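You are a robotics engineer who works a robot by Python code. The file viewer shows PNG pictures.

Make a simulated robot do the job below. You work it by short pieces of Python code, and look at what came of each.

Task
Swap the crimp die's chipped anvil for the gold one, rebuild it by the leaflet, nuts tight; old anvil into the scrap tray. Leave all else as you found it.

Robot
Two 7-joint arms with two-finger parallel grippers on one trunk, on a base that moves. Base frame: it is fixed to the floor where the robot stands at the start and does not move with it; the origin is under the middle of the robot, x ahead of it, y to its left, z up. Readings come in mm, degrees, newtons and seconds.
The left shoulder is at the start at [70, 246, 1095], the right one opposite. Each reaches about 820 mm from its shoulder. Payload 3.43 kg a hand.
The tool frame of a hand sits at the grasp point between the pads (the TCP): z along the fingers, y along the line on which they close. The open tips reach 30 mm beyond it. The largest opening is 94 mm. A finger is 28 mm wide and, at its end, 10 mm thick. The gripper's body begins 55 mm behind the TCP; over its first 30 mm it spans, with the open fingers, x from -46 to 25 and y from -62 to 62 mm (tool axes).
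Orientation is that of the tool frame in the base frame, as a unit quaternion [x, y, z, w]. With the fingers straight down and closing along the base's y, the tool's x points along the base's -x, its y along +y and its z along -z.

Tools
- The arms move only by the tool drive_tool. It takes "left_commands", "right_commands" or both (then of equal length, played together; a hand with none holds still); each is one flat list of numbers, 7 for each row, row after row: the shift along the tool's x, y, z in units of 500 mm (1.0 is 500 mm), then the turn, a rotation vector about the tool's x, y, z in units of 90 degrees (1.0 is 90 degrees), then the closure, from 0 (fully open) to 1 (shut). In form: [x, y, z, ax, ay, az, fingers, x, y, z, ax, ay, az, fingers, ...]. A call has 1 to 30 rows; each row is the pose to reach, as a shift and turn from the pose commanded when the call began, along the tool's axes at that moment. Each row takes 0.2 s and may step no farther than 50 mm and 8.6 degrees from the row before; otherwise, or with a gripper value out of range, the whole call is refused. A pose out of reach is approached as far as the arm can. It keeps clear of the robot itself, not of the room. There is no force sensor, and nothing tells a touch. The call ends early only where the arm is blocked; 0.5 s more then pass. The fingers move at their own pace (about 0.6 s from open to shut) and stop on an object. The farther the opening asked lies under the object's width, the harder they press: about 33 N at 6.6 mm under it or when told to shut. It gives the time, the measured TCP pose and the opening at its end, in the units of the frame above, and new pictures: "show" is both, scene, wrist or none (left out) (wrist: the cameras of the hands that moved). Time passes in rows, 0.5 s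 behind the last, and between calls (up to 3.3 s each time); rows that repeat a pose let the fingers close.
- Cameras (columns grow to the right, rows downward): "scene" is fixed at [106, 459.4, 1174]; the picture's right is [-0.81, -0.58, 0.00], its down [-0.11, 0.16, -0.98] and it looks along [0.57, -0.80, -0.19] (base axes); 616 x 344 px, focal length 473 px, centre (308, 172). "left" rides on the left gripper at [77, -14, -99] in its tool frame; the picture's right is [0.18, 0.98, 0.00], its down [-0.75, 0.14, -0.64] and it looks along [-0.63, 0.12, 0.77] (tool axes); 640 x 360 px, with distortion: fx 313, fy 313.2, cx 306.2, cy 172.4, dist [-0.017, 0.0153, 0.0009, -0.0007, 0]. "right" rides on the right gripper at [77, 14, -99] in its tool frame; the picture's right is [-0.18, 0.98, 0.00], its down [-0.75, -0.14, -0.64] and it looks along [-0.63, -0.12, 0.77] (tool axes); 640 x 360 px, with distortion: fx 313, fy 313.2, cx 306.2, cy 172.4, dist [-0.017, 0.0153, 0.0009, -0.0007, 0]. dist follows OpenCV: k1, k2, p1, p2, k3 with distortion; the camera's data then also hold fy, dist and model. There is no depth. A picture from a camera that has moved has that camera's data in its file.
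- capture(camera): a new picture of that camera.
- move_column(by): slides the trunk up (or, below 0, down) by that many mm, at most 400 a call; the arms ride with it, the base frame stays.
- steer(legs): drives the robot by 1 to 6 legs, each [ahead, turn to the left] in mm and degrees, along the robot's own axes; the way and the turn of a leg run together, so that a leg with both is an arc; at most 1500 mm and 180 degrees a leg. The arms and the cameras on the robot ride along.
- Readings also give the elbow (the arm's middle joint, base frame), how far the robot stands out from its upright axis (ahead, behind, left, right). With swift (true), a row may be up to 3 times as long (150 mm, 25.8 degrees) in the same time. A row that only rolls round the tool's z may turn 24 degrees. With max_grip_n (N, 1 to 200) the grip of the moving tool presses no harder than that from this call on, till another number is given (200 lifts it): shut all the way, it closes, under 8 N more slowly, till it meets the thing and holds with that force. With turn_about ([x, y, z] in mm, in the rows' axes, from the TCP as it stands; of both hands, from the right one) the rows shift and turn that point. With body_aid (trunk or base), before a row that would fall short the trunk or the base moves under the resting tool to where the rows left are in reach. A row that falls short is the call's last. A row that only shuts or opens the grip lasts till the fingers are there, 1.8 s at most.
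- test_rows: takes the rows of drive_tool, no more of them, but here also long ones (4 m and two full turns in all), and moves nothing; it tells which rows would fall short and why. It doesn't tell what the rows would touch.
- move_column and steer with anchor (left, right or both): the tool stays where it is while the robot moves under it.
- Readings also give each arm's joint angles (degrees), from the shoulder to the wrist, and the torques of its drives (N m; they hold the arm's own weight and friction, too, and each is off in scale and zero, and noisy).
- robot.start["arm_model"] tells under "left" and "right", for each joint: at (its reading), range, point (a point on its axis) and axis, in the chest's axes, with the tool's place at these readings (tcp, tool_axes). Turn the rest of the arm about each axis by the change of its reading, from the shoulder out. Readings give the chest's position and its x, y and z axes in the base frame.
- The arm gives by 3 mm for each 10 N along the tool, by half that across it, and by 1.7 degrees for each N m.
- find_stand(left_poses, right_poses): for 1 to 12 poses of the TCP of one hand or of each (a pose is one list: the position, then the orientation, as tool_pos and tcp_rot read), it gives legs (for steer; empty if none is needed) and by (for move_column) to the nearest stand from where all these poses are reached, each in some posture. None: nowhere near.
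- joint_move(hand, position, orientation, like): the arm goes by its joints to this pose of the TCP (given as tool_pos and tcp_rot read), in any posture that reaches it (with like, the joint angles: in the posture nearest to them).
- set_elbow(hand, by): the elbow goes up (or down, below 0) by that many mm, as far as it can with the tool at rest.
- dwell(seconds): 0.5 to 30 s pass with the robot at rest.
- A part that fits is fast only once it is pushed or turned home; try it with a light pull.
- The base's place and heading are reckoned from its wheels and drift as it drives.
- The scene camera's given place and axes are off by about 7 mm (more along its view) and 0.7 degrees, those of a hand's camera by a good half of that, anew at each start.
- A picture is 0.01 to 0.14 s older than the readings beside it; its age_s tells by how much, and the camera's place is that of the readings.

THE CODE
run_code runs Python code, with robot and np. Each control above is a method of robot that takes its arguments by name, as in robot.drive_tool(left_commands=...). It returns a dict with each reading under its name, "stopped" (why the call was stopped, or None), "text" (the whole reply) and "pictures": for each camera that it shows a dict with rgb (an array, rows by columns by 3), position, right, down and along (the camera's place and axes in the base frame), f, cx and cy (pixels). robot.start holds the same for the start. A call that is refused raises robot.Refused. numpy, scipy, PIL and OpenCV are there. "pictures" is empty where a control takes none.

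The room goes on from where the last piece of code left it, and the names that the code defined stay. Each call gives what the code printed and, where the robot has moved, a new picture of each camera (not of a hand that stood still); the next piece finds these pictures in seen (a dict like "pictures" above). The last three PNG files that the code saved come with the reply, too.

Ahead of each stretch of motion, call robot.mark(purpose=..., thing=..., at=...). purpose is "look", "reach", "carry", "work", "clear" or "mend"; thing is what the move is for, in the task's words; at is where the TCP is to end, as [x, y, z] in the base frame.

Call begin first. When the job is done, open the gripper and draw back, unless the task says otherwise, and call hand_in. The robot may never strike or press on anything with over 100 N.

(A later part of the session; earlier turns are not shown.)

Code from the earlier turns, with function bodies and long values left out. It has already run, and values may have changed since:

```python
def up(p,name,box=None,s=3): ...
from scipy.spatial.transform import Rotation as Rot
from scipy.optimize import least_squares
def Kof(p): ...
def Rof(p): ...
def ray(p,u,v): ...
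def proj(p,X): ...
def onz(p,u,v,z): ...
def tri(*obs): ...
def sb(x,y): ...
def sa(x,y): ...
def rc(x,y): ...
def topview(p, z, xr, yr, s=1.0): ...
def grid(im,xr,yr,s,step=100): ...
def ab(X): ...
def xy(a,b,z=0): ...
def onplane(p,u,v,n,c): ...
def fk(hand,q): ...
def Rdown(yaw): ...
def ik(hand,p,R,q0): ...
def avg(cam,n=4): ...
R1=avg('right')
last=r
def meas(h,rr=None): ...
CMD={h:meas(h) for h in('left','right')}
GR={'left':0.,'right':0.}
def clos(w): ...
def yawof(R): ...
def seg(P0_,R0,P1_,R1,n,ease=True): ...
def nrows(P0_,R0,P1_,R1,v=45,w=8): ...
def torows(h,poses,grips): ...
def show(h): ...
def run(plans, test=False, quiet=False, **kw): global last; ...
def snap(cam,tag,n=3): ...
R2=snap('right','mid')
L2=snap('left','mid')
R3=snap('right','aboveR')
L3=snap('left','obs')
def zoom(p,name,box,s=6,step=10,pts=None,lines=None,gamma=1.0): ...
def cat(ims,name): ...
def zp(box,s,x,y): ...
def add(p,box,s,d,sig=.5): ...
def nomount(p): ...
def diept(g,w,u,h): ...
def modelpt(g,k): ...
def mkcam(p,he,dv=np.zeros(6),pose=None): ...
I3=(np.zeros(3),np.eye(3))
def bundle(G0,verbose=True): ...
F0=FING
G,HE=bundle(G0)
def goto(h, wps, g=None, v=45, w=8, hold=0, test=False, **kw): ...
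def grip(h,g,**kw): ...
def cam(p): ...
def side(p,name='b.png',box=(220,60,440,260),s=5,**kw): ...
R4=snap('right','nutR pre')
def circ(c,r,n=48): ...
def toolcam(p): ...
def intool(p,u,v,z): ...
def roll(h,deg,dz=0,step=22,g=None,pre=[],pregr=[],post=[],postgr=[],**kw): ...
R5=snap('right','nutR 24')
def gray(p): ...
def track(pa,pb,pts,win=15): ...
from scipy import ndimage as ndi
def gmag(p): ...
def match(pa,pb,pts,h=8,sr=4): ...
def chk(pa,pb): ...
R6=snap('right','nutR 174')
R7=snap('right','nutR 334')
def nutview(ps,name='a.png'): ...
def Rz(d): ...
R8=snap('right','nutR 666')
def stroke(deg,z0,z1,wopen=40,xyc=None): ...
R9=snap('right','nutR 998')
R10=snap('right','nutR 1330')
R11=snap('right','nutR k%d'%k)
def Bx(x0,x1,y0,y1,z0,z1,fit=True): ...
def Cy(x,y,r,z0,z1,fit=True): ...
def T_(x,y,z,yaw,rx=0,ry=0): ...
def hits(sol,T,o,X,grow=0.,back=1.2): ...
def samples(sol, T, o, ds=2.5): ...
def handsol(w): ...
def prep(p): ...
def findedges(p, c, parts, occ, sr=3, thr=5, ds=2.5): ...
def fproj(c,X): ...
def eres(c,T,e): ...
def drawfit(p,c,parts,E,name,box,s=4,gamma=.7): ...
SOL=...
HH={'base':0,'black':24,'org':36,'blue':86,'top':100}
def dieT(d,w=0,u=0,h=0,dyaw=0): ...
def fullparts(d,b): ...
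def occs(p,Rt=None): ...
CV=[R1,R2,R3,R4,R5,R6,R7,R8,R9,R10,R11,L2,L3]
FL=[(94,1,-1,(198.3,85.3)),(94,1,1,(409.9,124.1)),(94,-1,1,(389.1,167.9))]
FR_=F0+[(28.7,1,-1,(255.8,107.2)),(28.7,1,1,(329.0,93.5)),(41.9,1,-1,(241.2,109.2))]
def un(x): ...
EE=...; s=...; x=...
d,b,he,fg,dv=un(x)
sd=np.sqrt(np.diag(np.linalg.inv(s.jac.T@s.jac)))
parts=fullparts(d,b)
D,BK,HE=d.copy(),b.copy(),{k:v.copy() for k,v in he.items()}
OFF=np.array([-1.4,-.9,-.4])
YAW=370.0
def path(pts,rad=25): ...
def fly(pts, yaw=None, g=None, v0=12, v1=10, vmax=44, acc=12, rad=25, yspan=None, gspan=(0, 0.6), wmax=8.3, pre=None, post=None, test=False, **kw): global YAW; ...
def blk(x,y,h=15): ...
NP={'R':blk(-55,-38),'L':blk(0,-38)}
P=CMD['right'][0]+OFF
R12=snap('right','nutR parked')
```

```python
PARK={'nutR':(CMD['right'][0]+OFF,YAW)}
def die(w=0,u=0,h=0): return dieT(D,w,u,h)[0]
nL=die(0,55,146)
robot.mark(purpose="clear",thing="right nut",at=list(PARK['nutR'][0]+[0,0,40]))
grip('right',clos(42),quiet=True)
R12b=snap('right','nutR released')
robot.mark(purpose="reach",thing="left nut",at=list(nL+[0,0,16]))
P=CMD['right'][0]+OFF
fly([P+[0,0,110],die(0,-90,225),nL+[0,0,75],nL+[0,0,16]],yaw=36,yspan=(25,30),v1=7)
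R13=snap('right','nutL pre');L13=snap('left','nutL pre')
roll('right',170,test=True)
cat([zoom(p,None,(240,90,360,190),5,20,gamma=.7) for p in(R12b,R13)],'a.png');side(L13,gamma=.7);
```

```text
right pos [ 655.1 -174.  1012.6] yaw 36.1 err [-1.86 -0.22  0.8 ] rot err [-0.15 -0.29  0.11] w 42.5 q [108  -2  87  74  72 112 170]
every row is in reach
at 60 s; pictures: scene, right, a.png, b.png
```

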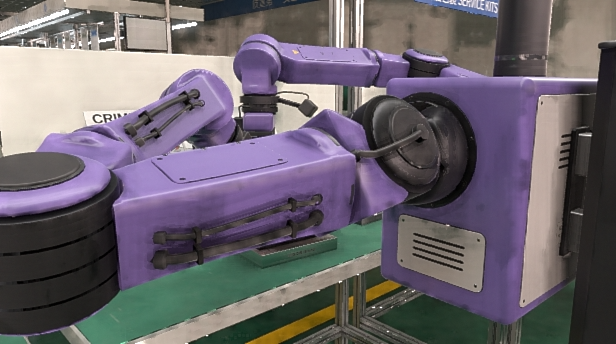

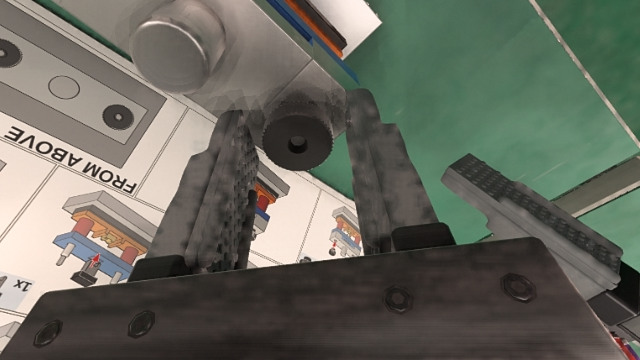

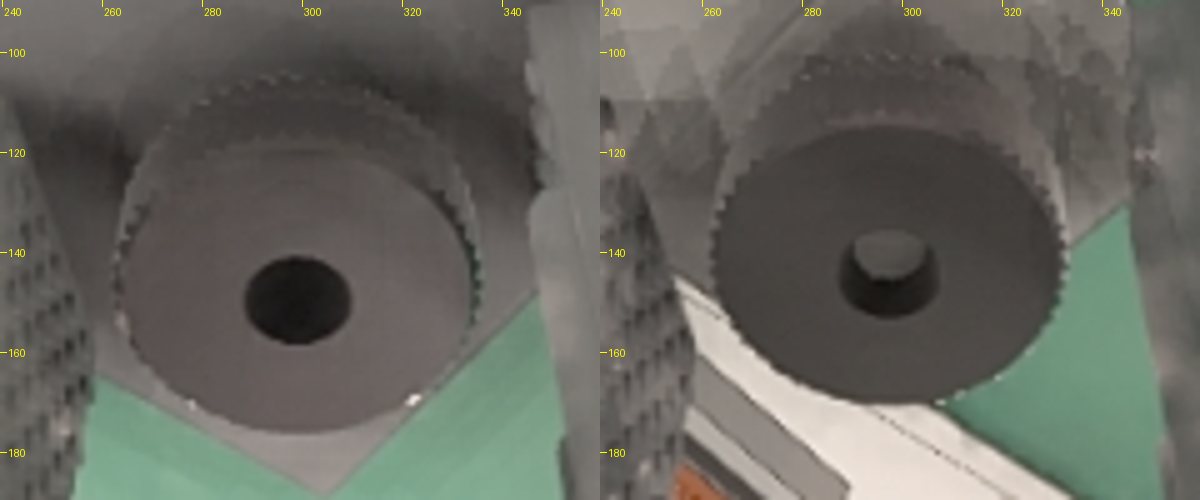

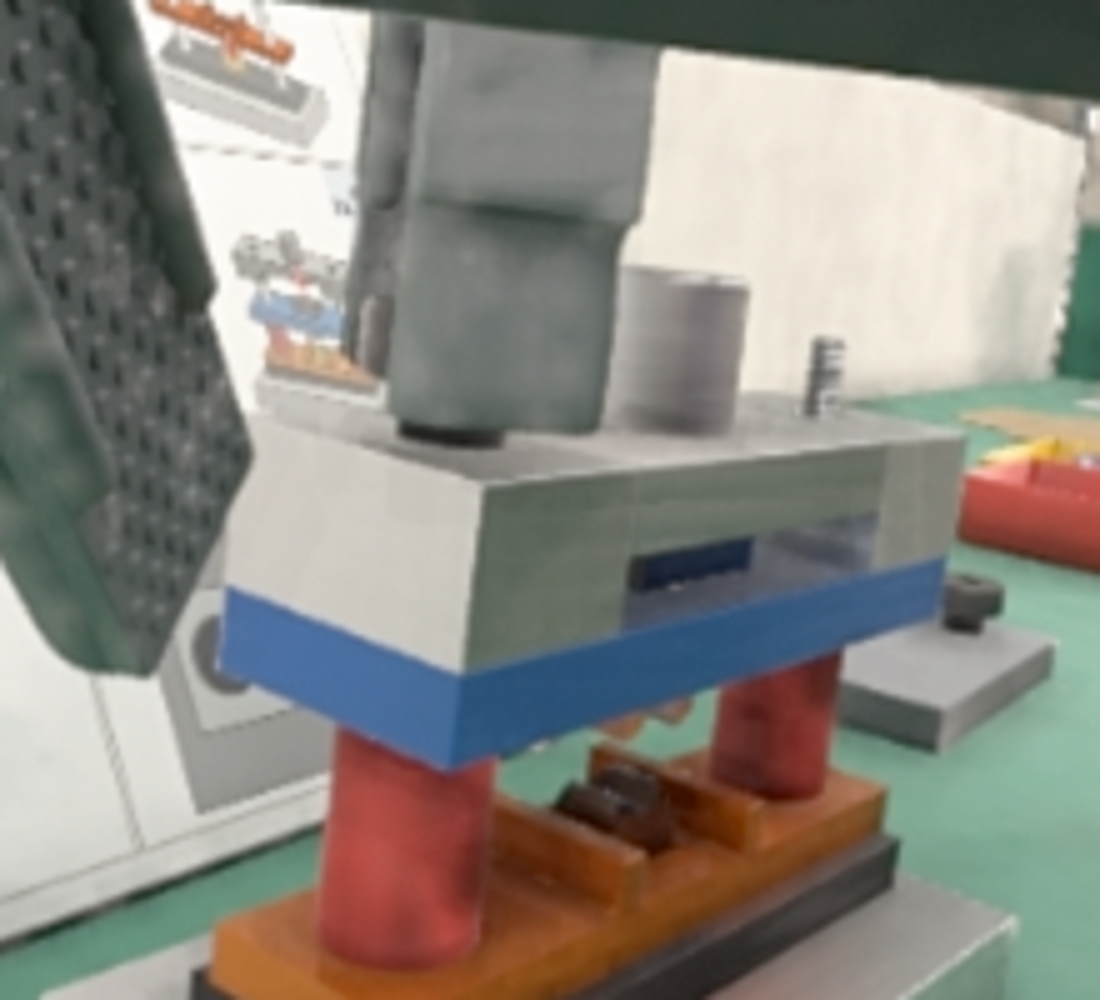

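```python
rows=[]
for i in range(1,16): rows+=[0,0,0,0,0,-332*i/15/90,1.]
print(robot.test_rows(right_commands=rows)['text'])
print(intool(R13,297.5,144.4,16.5))
# clearance of right camera to left gripper
Pl,Rl=meas('left');pts=np.array([Pl+Rl@[x,y,z] for x in np.linspace(-46,25,8) for y in np.linspace(-62,62,13) for z in(-55,-70,-85,-100)])
rr_=np.linalg.norm(pts[:,:2]-nL[:2],axis=1);i=np.argsort(rr_)[:5];print(np.c_[rr_[i],pts[i,2]]);m=pts[:,2]>1085;print(rr_[m].min())
```

```text
every row is in reach
[ 0.31 -0.14 16.5 ]
[[ 108.77 1069.56]
 [ 108.98 1069.54]
 [ 109.53 1069.58]
 [ 110.17 1069.52]
 [ 112.29 1069.5 ]]
128.84401267377348
at 60 s; pictures: scene
```

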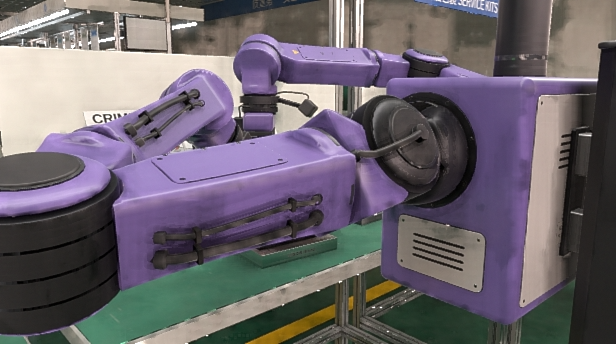

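```python
robot.mark(purpose="work",thing="left nut",at=list(nL+[0,0,26]))
P,R=CMD['right'];zL=P[2]
roll('right',332,dz=2.5,step=23.8,pre=[(P,R)],pregr=[1.])
print(last['right_joint torques'])
Lx=snap('left','nutL 1');chk(L13,Lx)
for k in(1,2,3):
    z0=zL+1.385*k;stroke(332,z0,z0+3)
# last, shorter stroke
P,R=CMD['right'];z0=zL+1.385*4;n=14
run({'right':([(P,R)]+[(P+[0,0,(z0-P[2])*min(1,i/3)],Rz(-332*i/n)@R) for i in range(1,n+1)],[clos(40)]*(n+1))})
P,R=CMD['right'];a=meas('right')[0][2]
roll('right',180,dz=4.5,step=23,pre=[(P,R)],pregr=[1.]);YAW=216.
print('rise',meas('right')[0][2]-a,last['right_joint torques'])
R14=snap('right','nutL free');L14=snap('left','nutL free')
side(L14,gamma=.7);
```

```text
right pos [ 656.8 -174.  1014.6] yaw 7.9 err [-0.16 -0.22  0.3 ] rot err [-0.11 -0.12 -0.09] w 28.8 q [ 116   -3   78   74   86  104 -161]
[10.63, 3.93, 9.9, -2.82, 0.58, 0.38, -0.04]
{'baseFR': (-0.25, 0.125, 0.89), 'baseBL': (-0.625, 0.25, 1.0), 'blackFL': (-0.375, 0.25, 0.97), 'blackFR': (-0.5, 0.125, 0.99), 'blueFL': (-0.75, 0.25, 0.98), 'nutL': (-0.125, 1.375, 0.4), 'blk': (-0.25, 0.125, 0.99), 'leaf': (3.875, 0.0, 0.95), 'leaf2': (-0.875, 0.125, 0.94)}
regrip at [ 656.2 -174.4 1012.2]
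right pos [ 656.8 -174.8 1014.1] yaw 7.9 err [-0.16 -1.02 -2.09] rot err [-0.11 -0.12 -0.09] w 28.7 q [ 116   -3   78   74   86  103 -161]
rise 1.8999999999999773 [12.4, 6.59, 11.42, -5.33, -0.08, 0.22, -0.04]
regrip at [ 656.5 -174.5 1014.3]
right pos [ 656.1 -174.  1016.3] yaw 8.0 err [-0.86 -0.22 -1.27] rot err [-0.23 -0.02  0.02] w 28.5 q [ 116   -3   78   74   86  104 -161]
rise 2.0 [12.39, 4.85, 12.85, -4.7, 0.17, -0.14, -0.06]
regrip at [ 656.3 -174.5 1016.5]
right pos [ 656.7 -173.5 1016.9] yaw 7.9 err [-0.26  0.28 -2.06] rot err [ 0.01 -0.11 -0.09] w 28.2 q [ 116   -3   78   74   86  104 -161]
rise 0.39999999999997726 [12.24, 5.11, 12.72, -4.97, 0.42, 0.21, -0.06]
right pos [ 654.9 -175.  1017.3] yaw 36.0 err [-2.06 -1.22 -0.04] rot err [ 0.07 -0.22  0.  ] w 40.8 q [110  -2  86  74  74 111 170]
right pos [ 655.1 -174.6 1021.7] yaw -144.0 err [-1.86 -0.82 -0.14] rot err [-0.14  0.07  0.  ] w 28.4 q [115  -3  80  73  83 106 -10]
rise 4.400000000000091 [11.39, 4.91, 10.19, -4.09, -0.02, -0.08, 0.04]
at 94 s; pictures: scene, right, b.png
```

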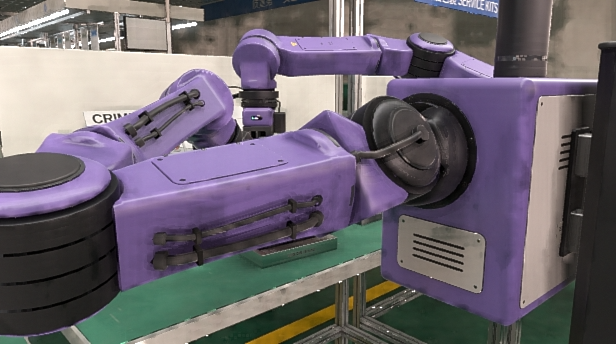

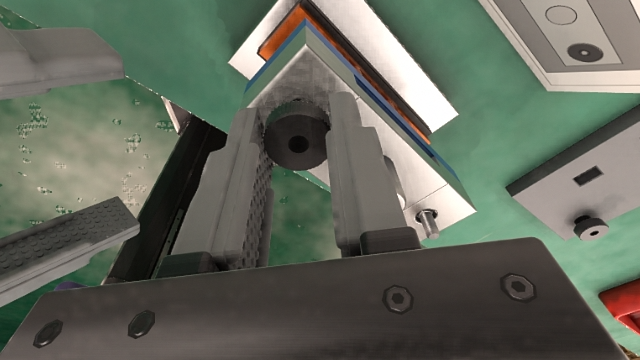

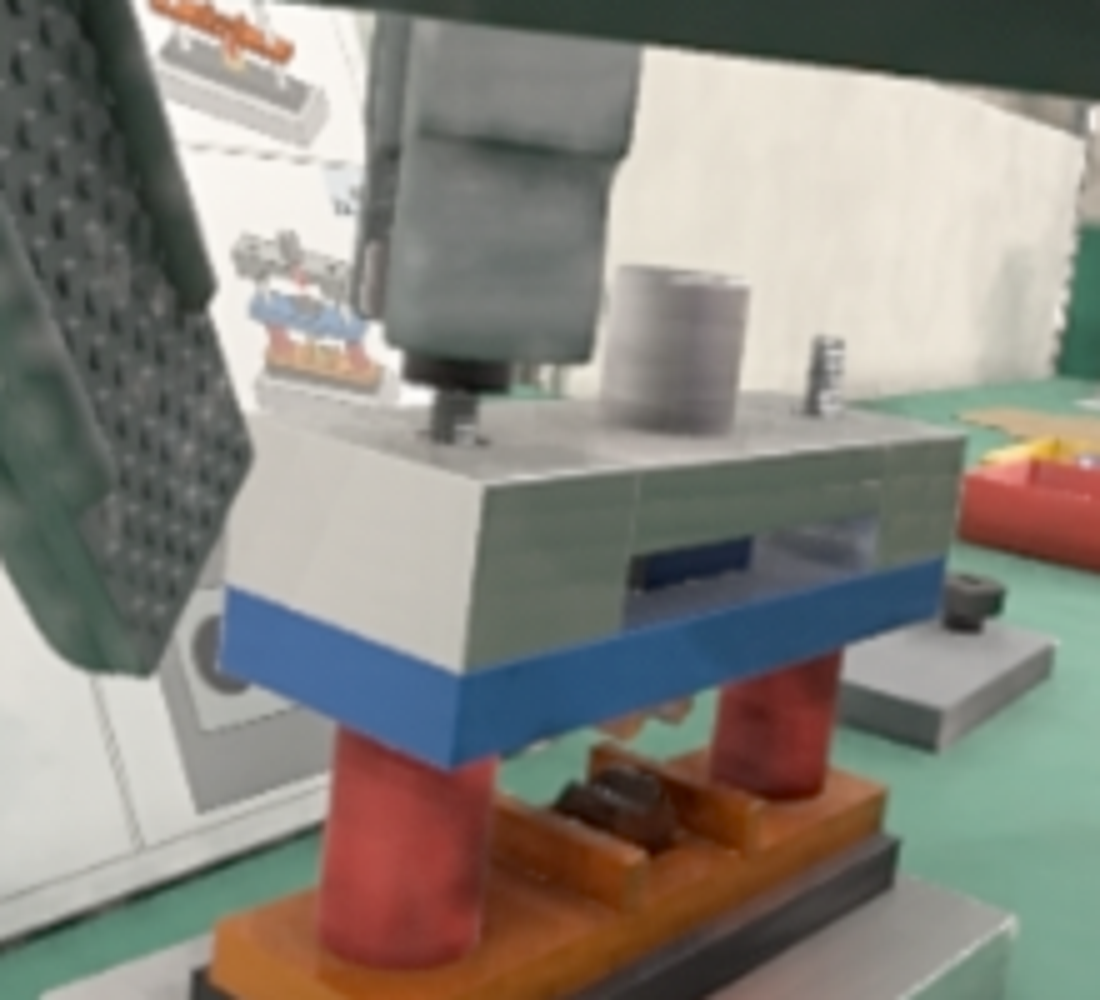

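```python
P=CMD['right'][0]+OFF
robot.mark(purpose="carry",thing="left nut",at=list(NP['L']+[0,0,36]))
fly([np.r_[P[:2],1072],die(0,-110,215),NP['L']+[0,0,110],NP['L']+[0,0,35.8]],yaw=150,yspan=(30,25),v1=6)
print(last['right_joint torques'])
PARK['nutL']=(CMD['right'][0]+OFF,YAW)
R15=snap('right','nutL parked')
```

```text
right pos [ 662.9 -576.1  901.9] yaw 150.0 err [-2.31 -1.06  1.3 ] rot err [-0.06 -0.22 -0.02] w 28.4 q [108  50  65  90  73  95  24]
[9.95, -3.73, 9.86, -2.05, 0.06, -0.03, -0.01]
at 98 s; pictures: scene, right
```

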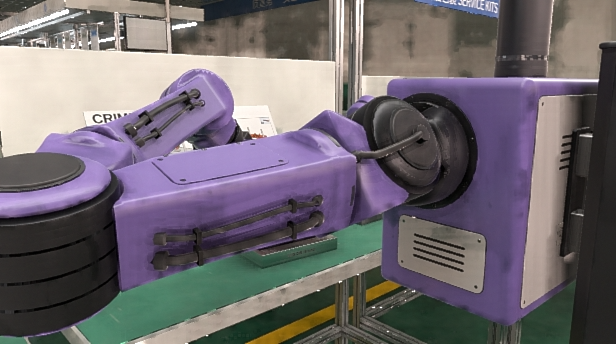

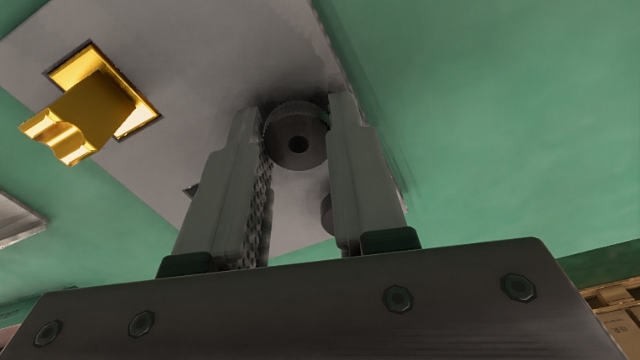

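```python
robot.mark(purpose="clear",thing="left nut",at=list(PARK['nutL'][0]+[0,0,40]))
grip('right',clos(40),quiet=True)
R15b=snap('right','nutL released')
YD=D[3]+90
robot.mark(purpose="reach",thing="top plate",at=list(die(0,0,134)))
P=CMD['right'][0]+OFF
fly([P+[0,0,110],die(0,-110,215),die(0,0,210),die(0,0,134)],yaw=YD,g=clos(64),gspan=(.15,.6),yspan=(25,70),v1=7)
R16=snap('right','top pre');L16=snap('left','top pre')
def fitcam(p,parts,occ=None,srs=(4,2,2),sig=(1,1,1,.2,.2,.2),dv0=None):
    dv=np.zeros(6) if dv0 is None else dv0
    for sr in srs:
        E=findedges(p,mkcam(p,HE[p['cam']],dv),parts,occs(p)+(occ or []),sr=sr)
        def f(x):
            c=mkcam(p,HE[p['cam']],x);r=np.concatenate([eres(c,T,e)/.5 for (s,T),e in zip(parts,E) if e is not None])
            return np.r_[np.sign(r)*np.sqrt(np.log1p(r**2))*.35,x/np.array(sig)]
        dv=least_squares(f,dv).x
    p['dv']=dv;p['E']=E;return dv
def stack(names):
    ps=[(SOL[k],dieT(D,h=HH[k])) for k in names if k in HH]
    for n,s in(('sprL',1),('sprR',-1)):
        if n in names: ps.append((SOL['spr'],dieT(D,0,s*55,46)))
    return ps
ALL=['base','black','org','sprL','sprR','blue','top']
print(fitcam(R16,stack(ALL)))
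def tcpdie(p):
    # pose of the tool in the die's frame, from the picture
    P,R=p['tcp'];dv=p['dv'];P=P+dv[:3];R=Rot.from_rotvec(np.radians(dv[3:])).as_matrix()@R
    return np.r_[Rz(-D[3])@(P-D[:3]),(yawof(R)-D[3]+180)%360-180]
print(tcpdie(R16))
drawfit(R16,cam(R16),stack(ALL),R16['E'],'a.png',(160,0,460,280),4);side(L16,gamma=.7);
```

```text
right pos [ 638.7 -227.9  984.9] yaw 71.9 err [-1.08 -1.87  1.1 ] rot err [0.   0.   0.06] w 64.2 q [108  10  84  88  74 106 138]
[-0.29 -0.29  0.47  0.02  0.08  0.18]
[  0.43  -1.19 135.97  90.24]
at 102 s; pictures: scene, right, a.png, b.png
```

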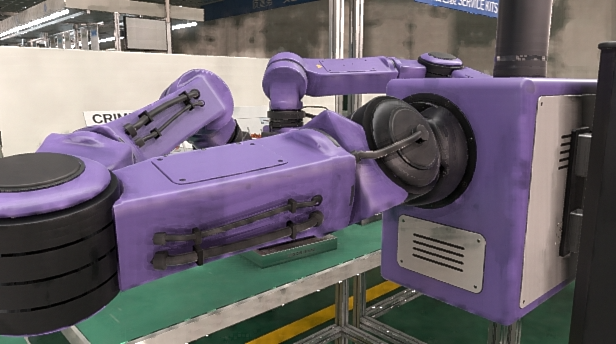

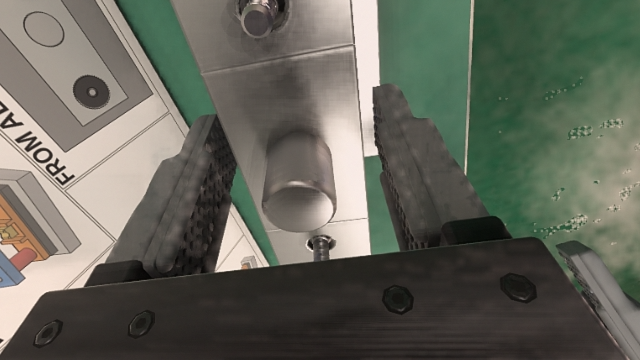

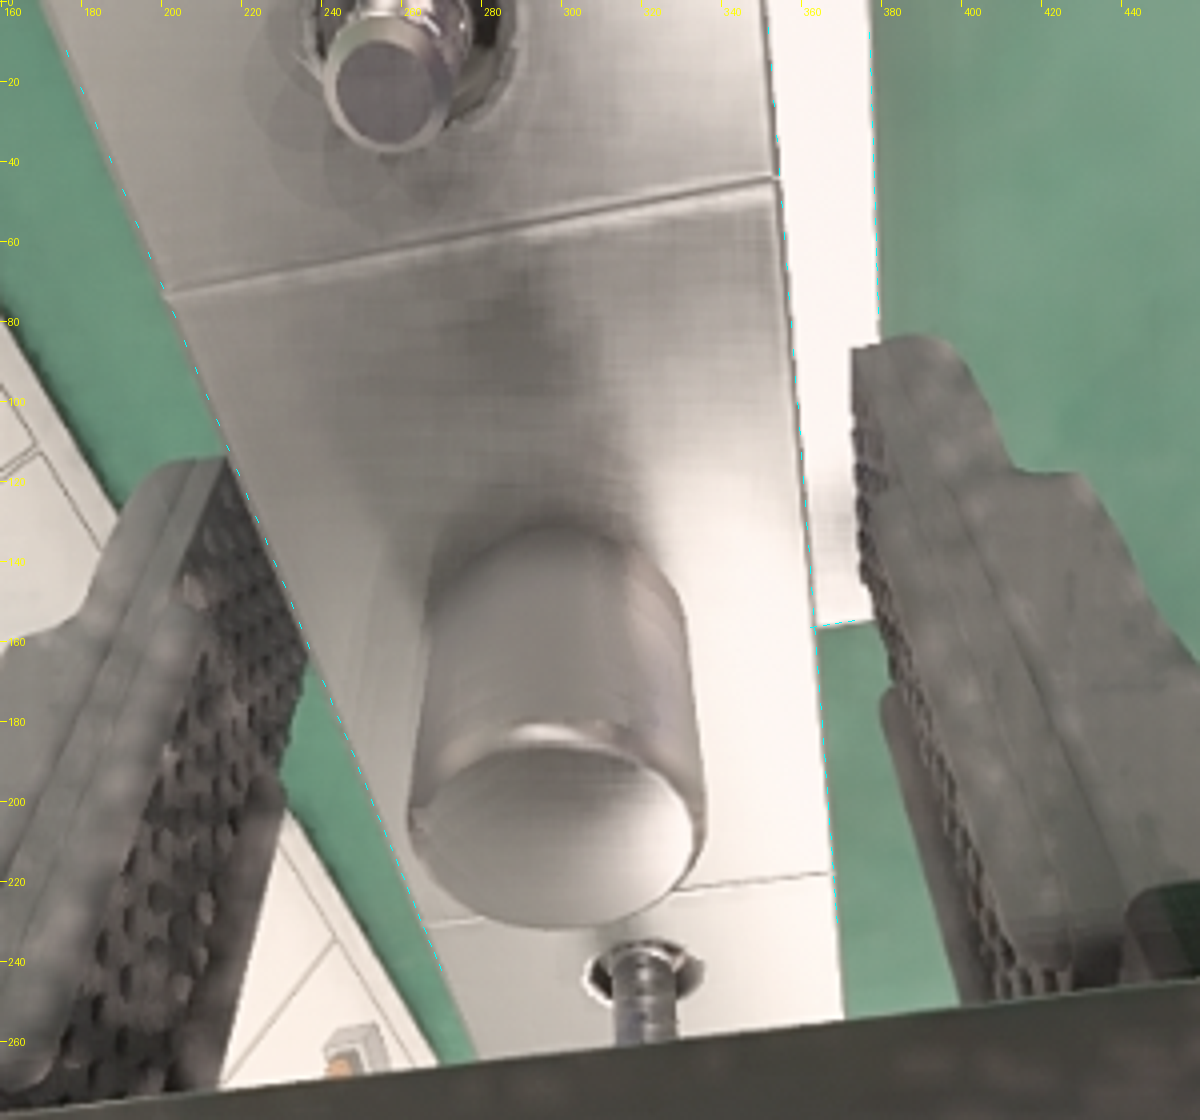

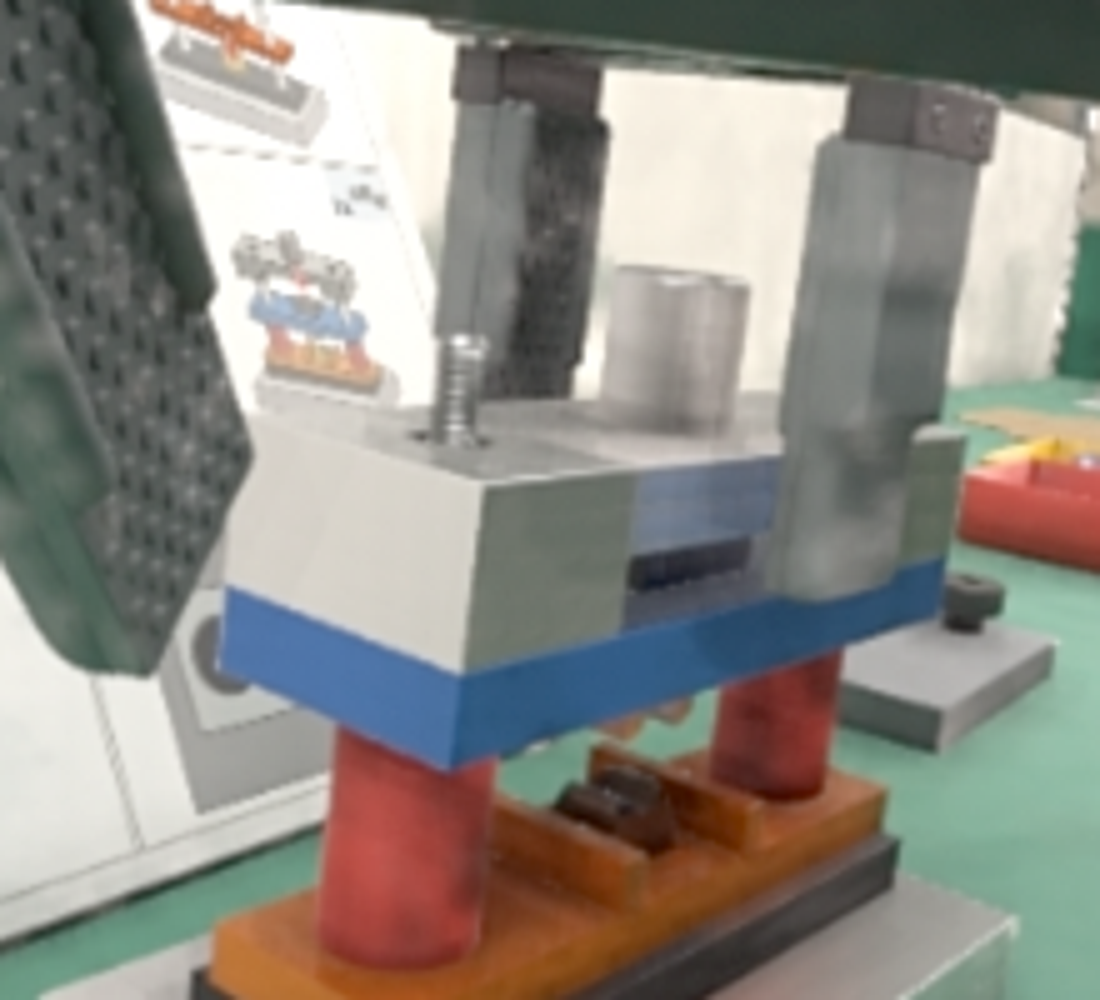

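```python
GRASP={}
def pick(name,dz,n=None,snapit=True,**kw):
    grip('right',1.,**kw)
    g=snap('right',name+' gripped');GRASP[name]=dict(cmd=CMD['right'][0].copy(),meas=meas('right')[0],yaw=YAW,pic=g)
    fly([CMD['right'][0]+OFF+[0,0,dz]],v0=6,acc=5,vmax=20)
    print(last['right_joint torques'])
    a=snap('right',name+' lifted');b=snap('left',name+' lifted');GRASP[name]['lift']=a;GRASP[name]['liftL']=b
    return a,b
robot.mark(purpose="carry",thing="top plate",at=list(die(0,0,192)))
R17,L17=pick('top',58)
side(L17,gamma=.7);
```

```text
right pos [ 638.8 -227.8  984.8] yaw 71.9 err [-0.98 -1.77  1.  ] rot err [0.   0.   0.06] w 49.7 q [108  10  84  88  74 106 138]
right pos [ 638.9 -226.9 1043.5] yaw 71.9 err [-0.88 -0.87  1.7 ] rot err [-0.16  0.03  0.13] w 49.7 q [114   8  86  84  77 112 133]
[12.39, 3.77, 12.9, -4.34, -0.01, 0.06, 0.03]
at 105 s; pictures: scene, right, b.png
```

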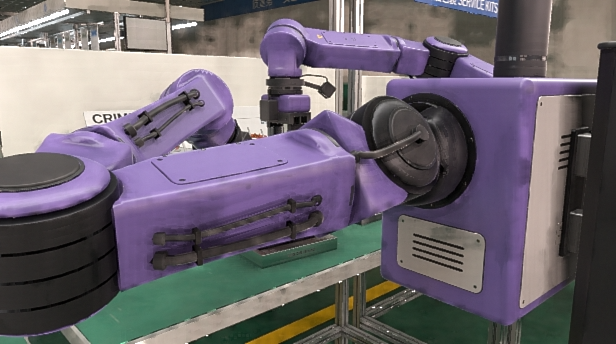

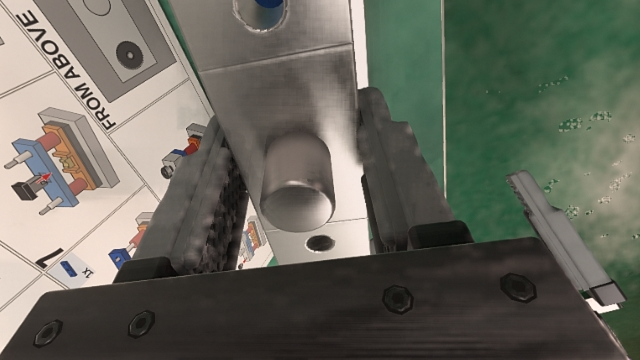

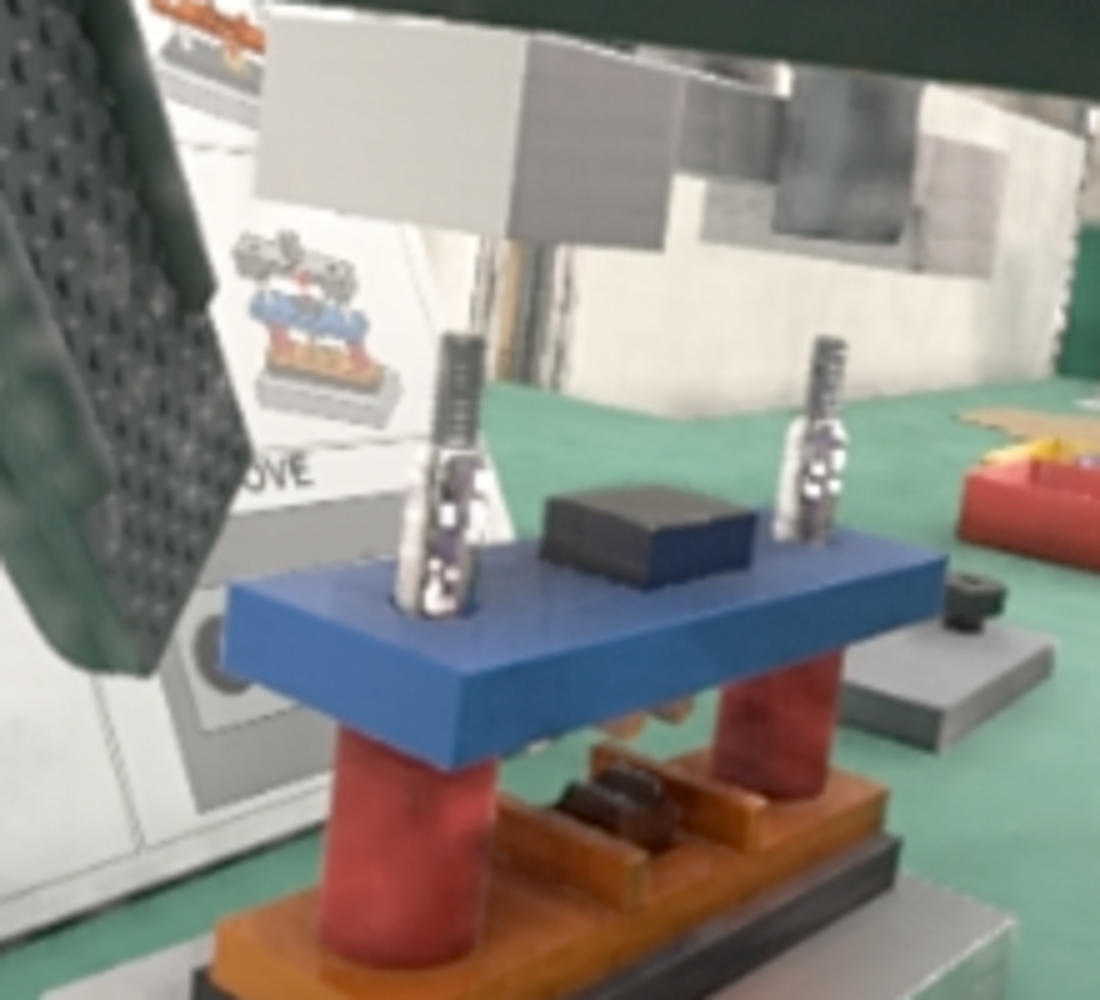

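```python
for k in PARK: PARK[k]=(PARK[k][0]-OFF,PARK[k][1])   # keep in command frame
OFF=np.array([-1.3,-1.0,.6])
for q in((17,88),(136,53),(172,122),(107,192)): print('tray',ab(onz(cam(R1),*q,880)))
print('block',ab(blk(-85,-65)),ab(blk(85,65)))
def park(name,pos,yaw=None,via=None,rel=None,**kw):
    robot.mark(purpose="carry",thing=name,at=list(pos))
    fly((via or [])+[pos+[0,0,100],pos],yaw=yaw,v1=5,yspan=(0,40),**kw)
    print(last['right_joint torques'])
    PARK[name]=(CMD['right'][0].copy(),YAW);return snap('right',name+' parked')
R18=park('top plate',xy(815,-540,884.8),via=[die(0,-130,194)])
```

```text
tray [ 662.5  -785.99  880.  ]
tray [ 652.55 -641.02  880.  ]
tray [ 733.93 -642.22  880.  ]
tray [ 821.06 -783.26  880.  ]
block [ 691.73 -440.01  864.4 ] [ 859.94 -307.7   864.4 ]
right pos [ 674.2 -709.6  884.3] yaw 71.9 err [ 0.26 -1.11  0.1 ] rot err [0.   0.   0.06] w 49.7 q [103  52  66  68  74  96  80]
[13.41, -2.09, 13.05, -2.73, 0.02, -0.13, 0.03]
at 108 s; pictures: scene, right
```

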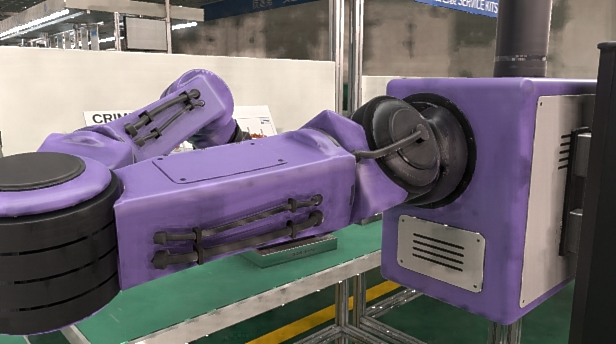

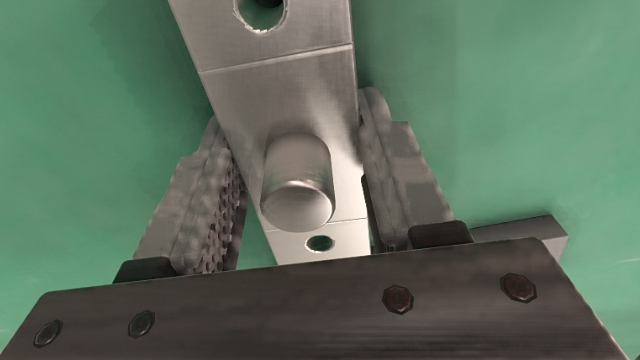

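```python
def unside(x,y,box=(220,60,440,260),s=5): return zp(box,s,(box[2]-box[0])*s-1-x,(box[3]-box[1])*s-1-y)
def indie(X): return Rz(-D[3])@(X-D[:3])
def inblk(X): return Rz(-BK[2])@(X-np.r_[BK[:2],D[2]])
print(fitcam(L17,stack(['base','black','org','sprL','sprR','blue']),sig=(2,2,2,.3,.3,.3)))
for q in((648,589),(752,566),(541,556)): print('head bottom',indie(onz(cam(L17),*unside(*q),D[2]+100)))
for q in((653,527),(756,510),(545,498),(660,484)): print('head top',indie(onz(cam(L17),*unside(*q),D[2]+110)))
for q in((384,287),(458,307),(441,385),(372,366)): print('socket',inblk(onz(cam(R2),*zp((140,0),4,*q),D[2]+15)))
print(fitcam(R15,[(SOL['blk'],T_(BK[0],BK[1],D[2],BK[2]))]))
zoom(R15,'a.png',(10,30,180,180),7,10,gamma=.8);zoom(R11,'b.png',(0,60,110,200),7,10,gamma=.8)
robot.mark(purpose="clear",thing="top plate",at=list(CMD['right'][0]+[0,0,60]))
grip('right',clos(62),quiet=True);R18b=snap('right','top released')
robot.mark(purpose="reach",thing="punch",at=list(die(0,0,132)))
P=CMD['right'][0]+OFF
fly([P+[0,0,110],die(0,-130,205),die(0,0,205),die(0,0,132)],g=clos(44),gspan=(.25,.7),v1=6)
R19=snap('right','punch pre');L19=snap('left','punch pre');side(L19,'c.png',gamma=.7);
```

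```text
[-0.3   0.5   0.05 -0.13  0.15 -0.08]
head bottom [-10.04  13.38 100.  ]
head bottom [ -9.48 -20.57 100.  ]
head bottom [ 13.83  14.01 100.  ]
head top [ -7.12  10.24 110.  ]
head top [ -6.62 -23.75 110.  ]
head top [ 16.37  11.81 110.  ]
head top [ 16.55 -23.91 110.  ]
socket [-31.23  20.78  15.  ]
socket [-31.32  39.67  15.  ]
socket [-8.67 39.41 15.  ]
socket [-8.93 21.02 15.  ]
[ 0.55 -0.21 -0.28 -0.01 -0.06  0.01]
right pos [ 638.5 -226.   982. ] yaw 71.8 err [-1.18 -0.07  1.2 ] rot err [ 0.    0.   -0.03] w 44.0 q [108  10  83  88  75 105 139]
at 113 s; pictures: scene, right, a.png, b.png, c.png
```

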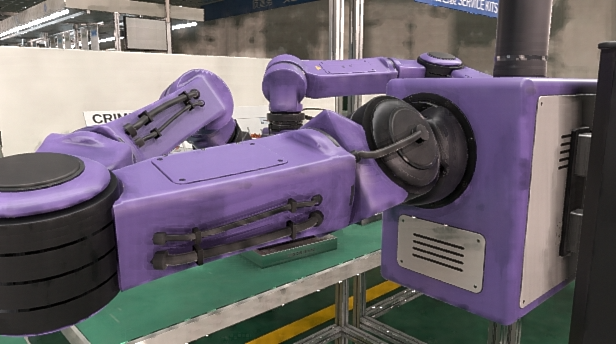

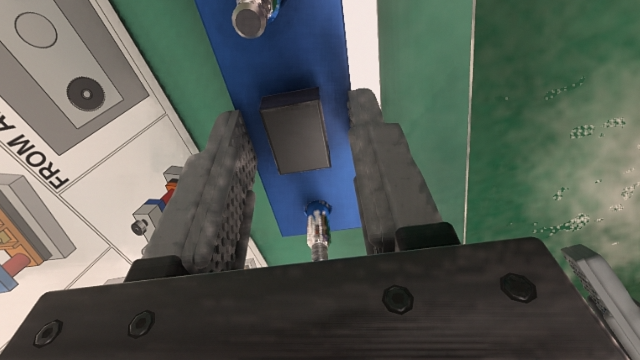

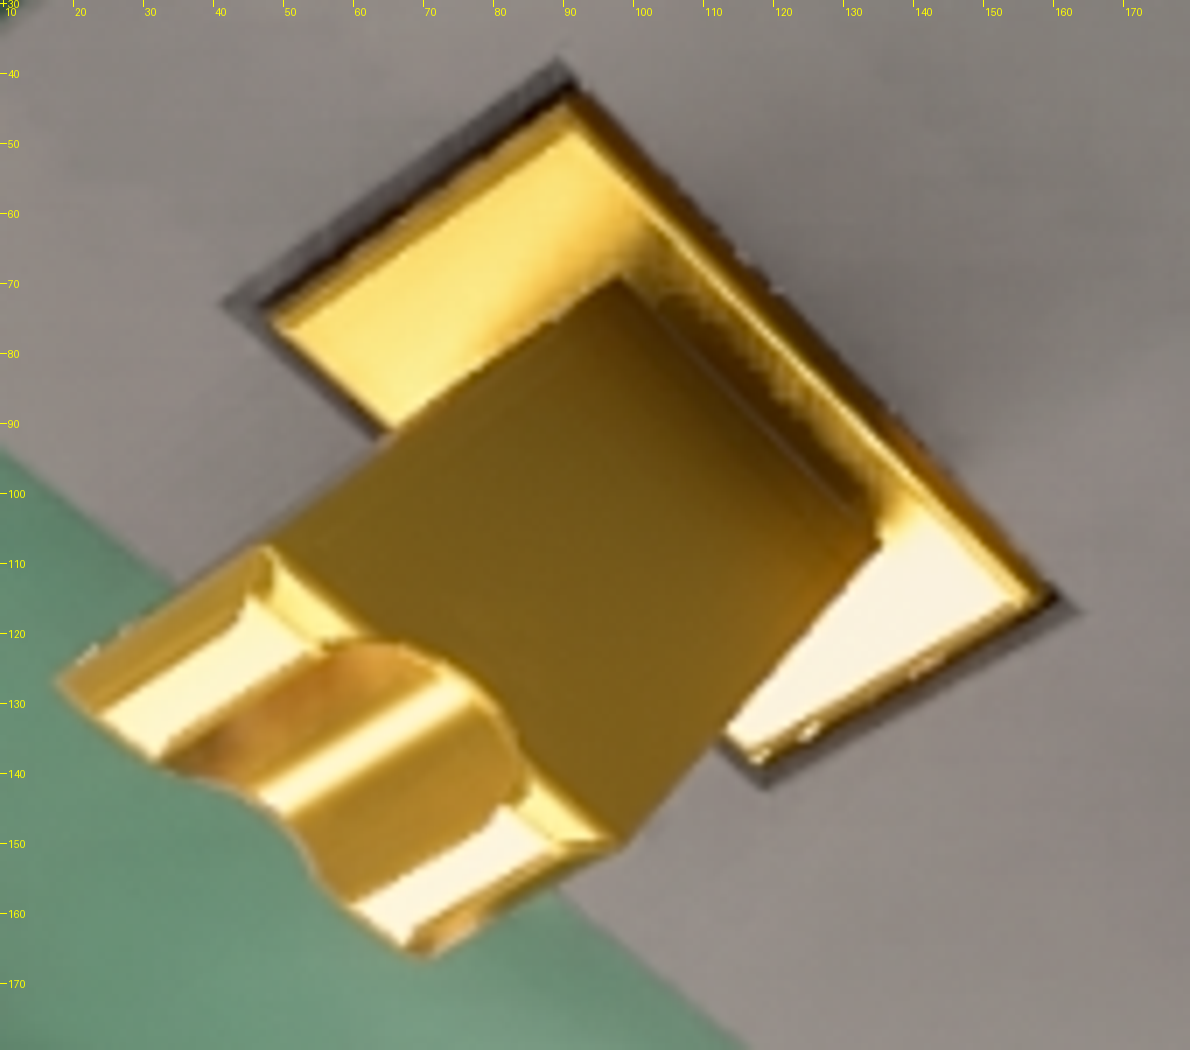

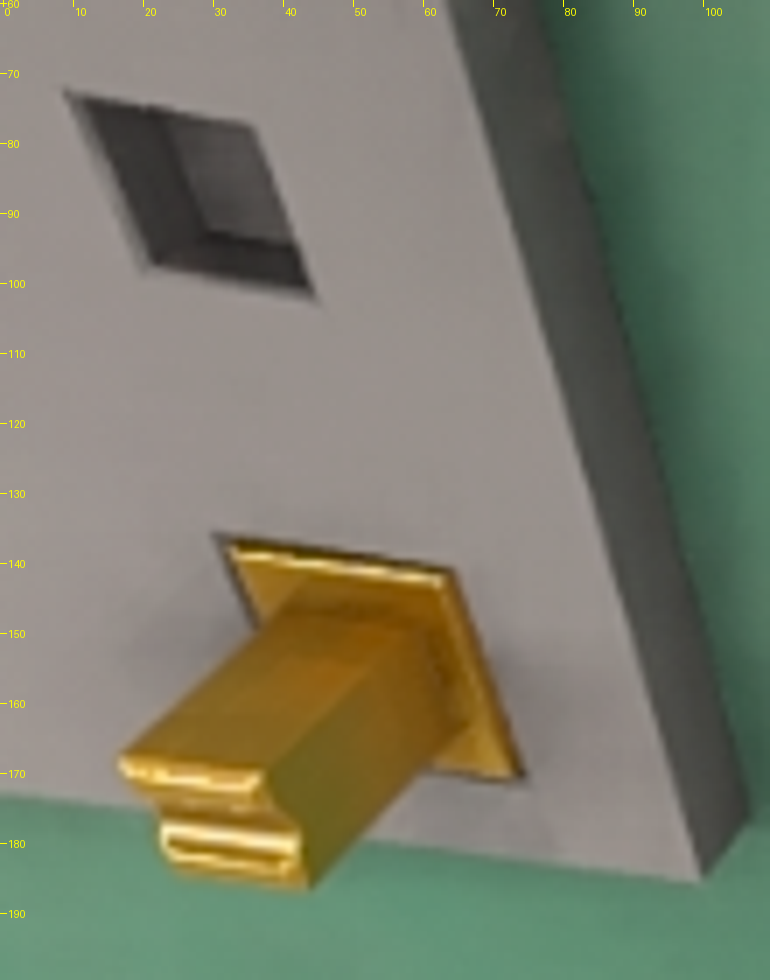

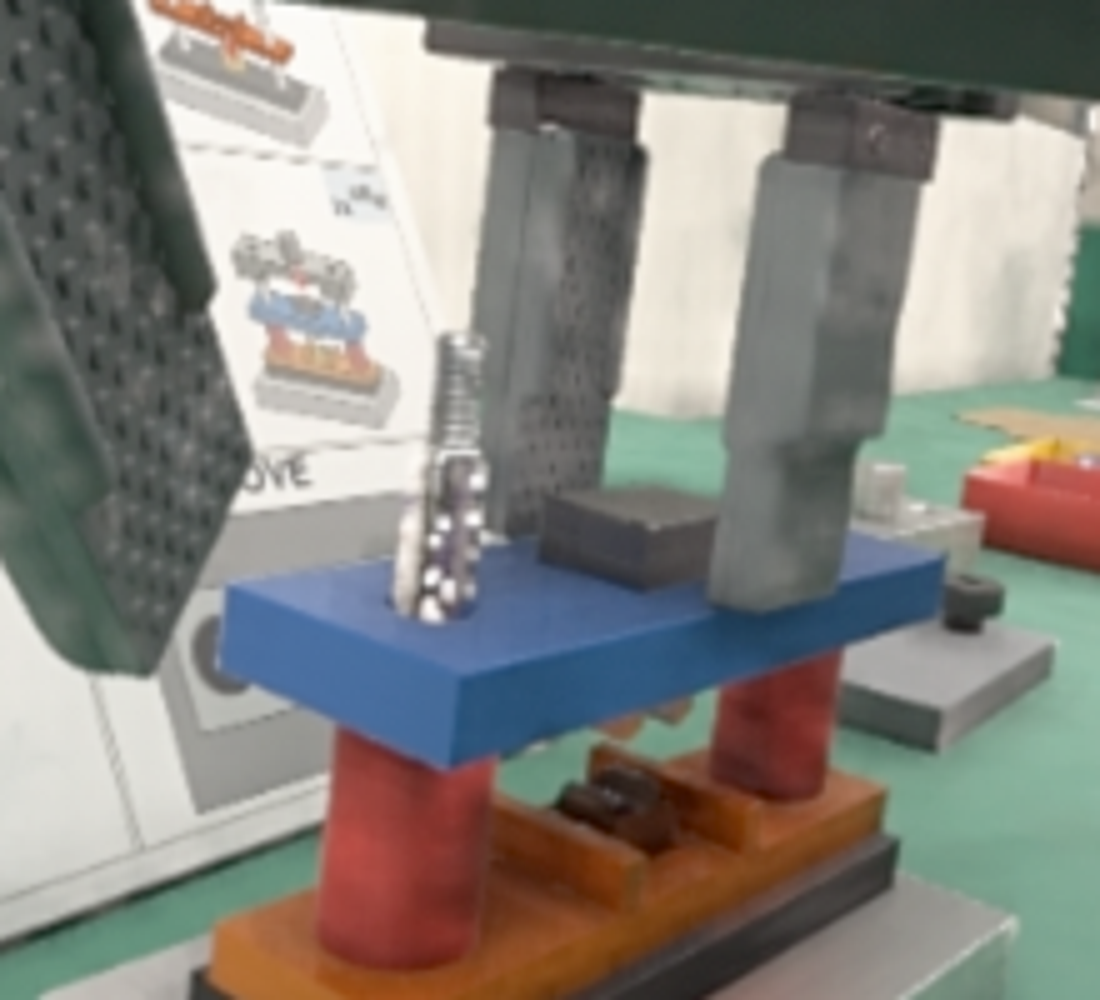

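```python
print(fitcam(R19,stack(['base','blue'])),tcpdie(R19))
robot.mark(purpose="carry",thing="punch",at=list(die(0,0,182)))
R20,L20=pick('punch',50)
zoom(R20,'a.png',(220,40,380,220),6,20,gamma=.7);zoom(L20,'b.png',(260,120,350,230),10,10,gamma=.7);
```

```text
[-0.43 -0.63 -1.   -0.    0.12 -0.02] [ -0.38   0.18 131.59  89.95]
right pos [ 638.7 -225.8  981.9] yaw 71.8 err [-0.98  0.13  1.1 ] rot err [ 0.    0.   -0.03] w 23.2 q [108  10  83  88  75 105 139]
right pos [ 638.5 -226.2 1030.2] yaw 71.8 err [-1.18 -0.27 -0.6 ] rot err [ 0.    0.   -0.03] w 23.2 q [113   9  85  85  77 110 134]
[11.62, 3.12, 11.62, -3.95, -0.05, 0.08, -0.01]
at 115 s; pictures: scene, right, a.png, b.png
```

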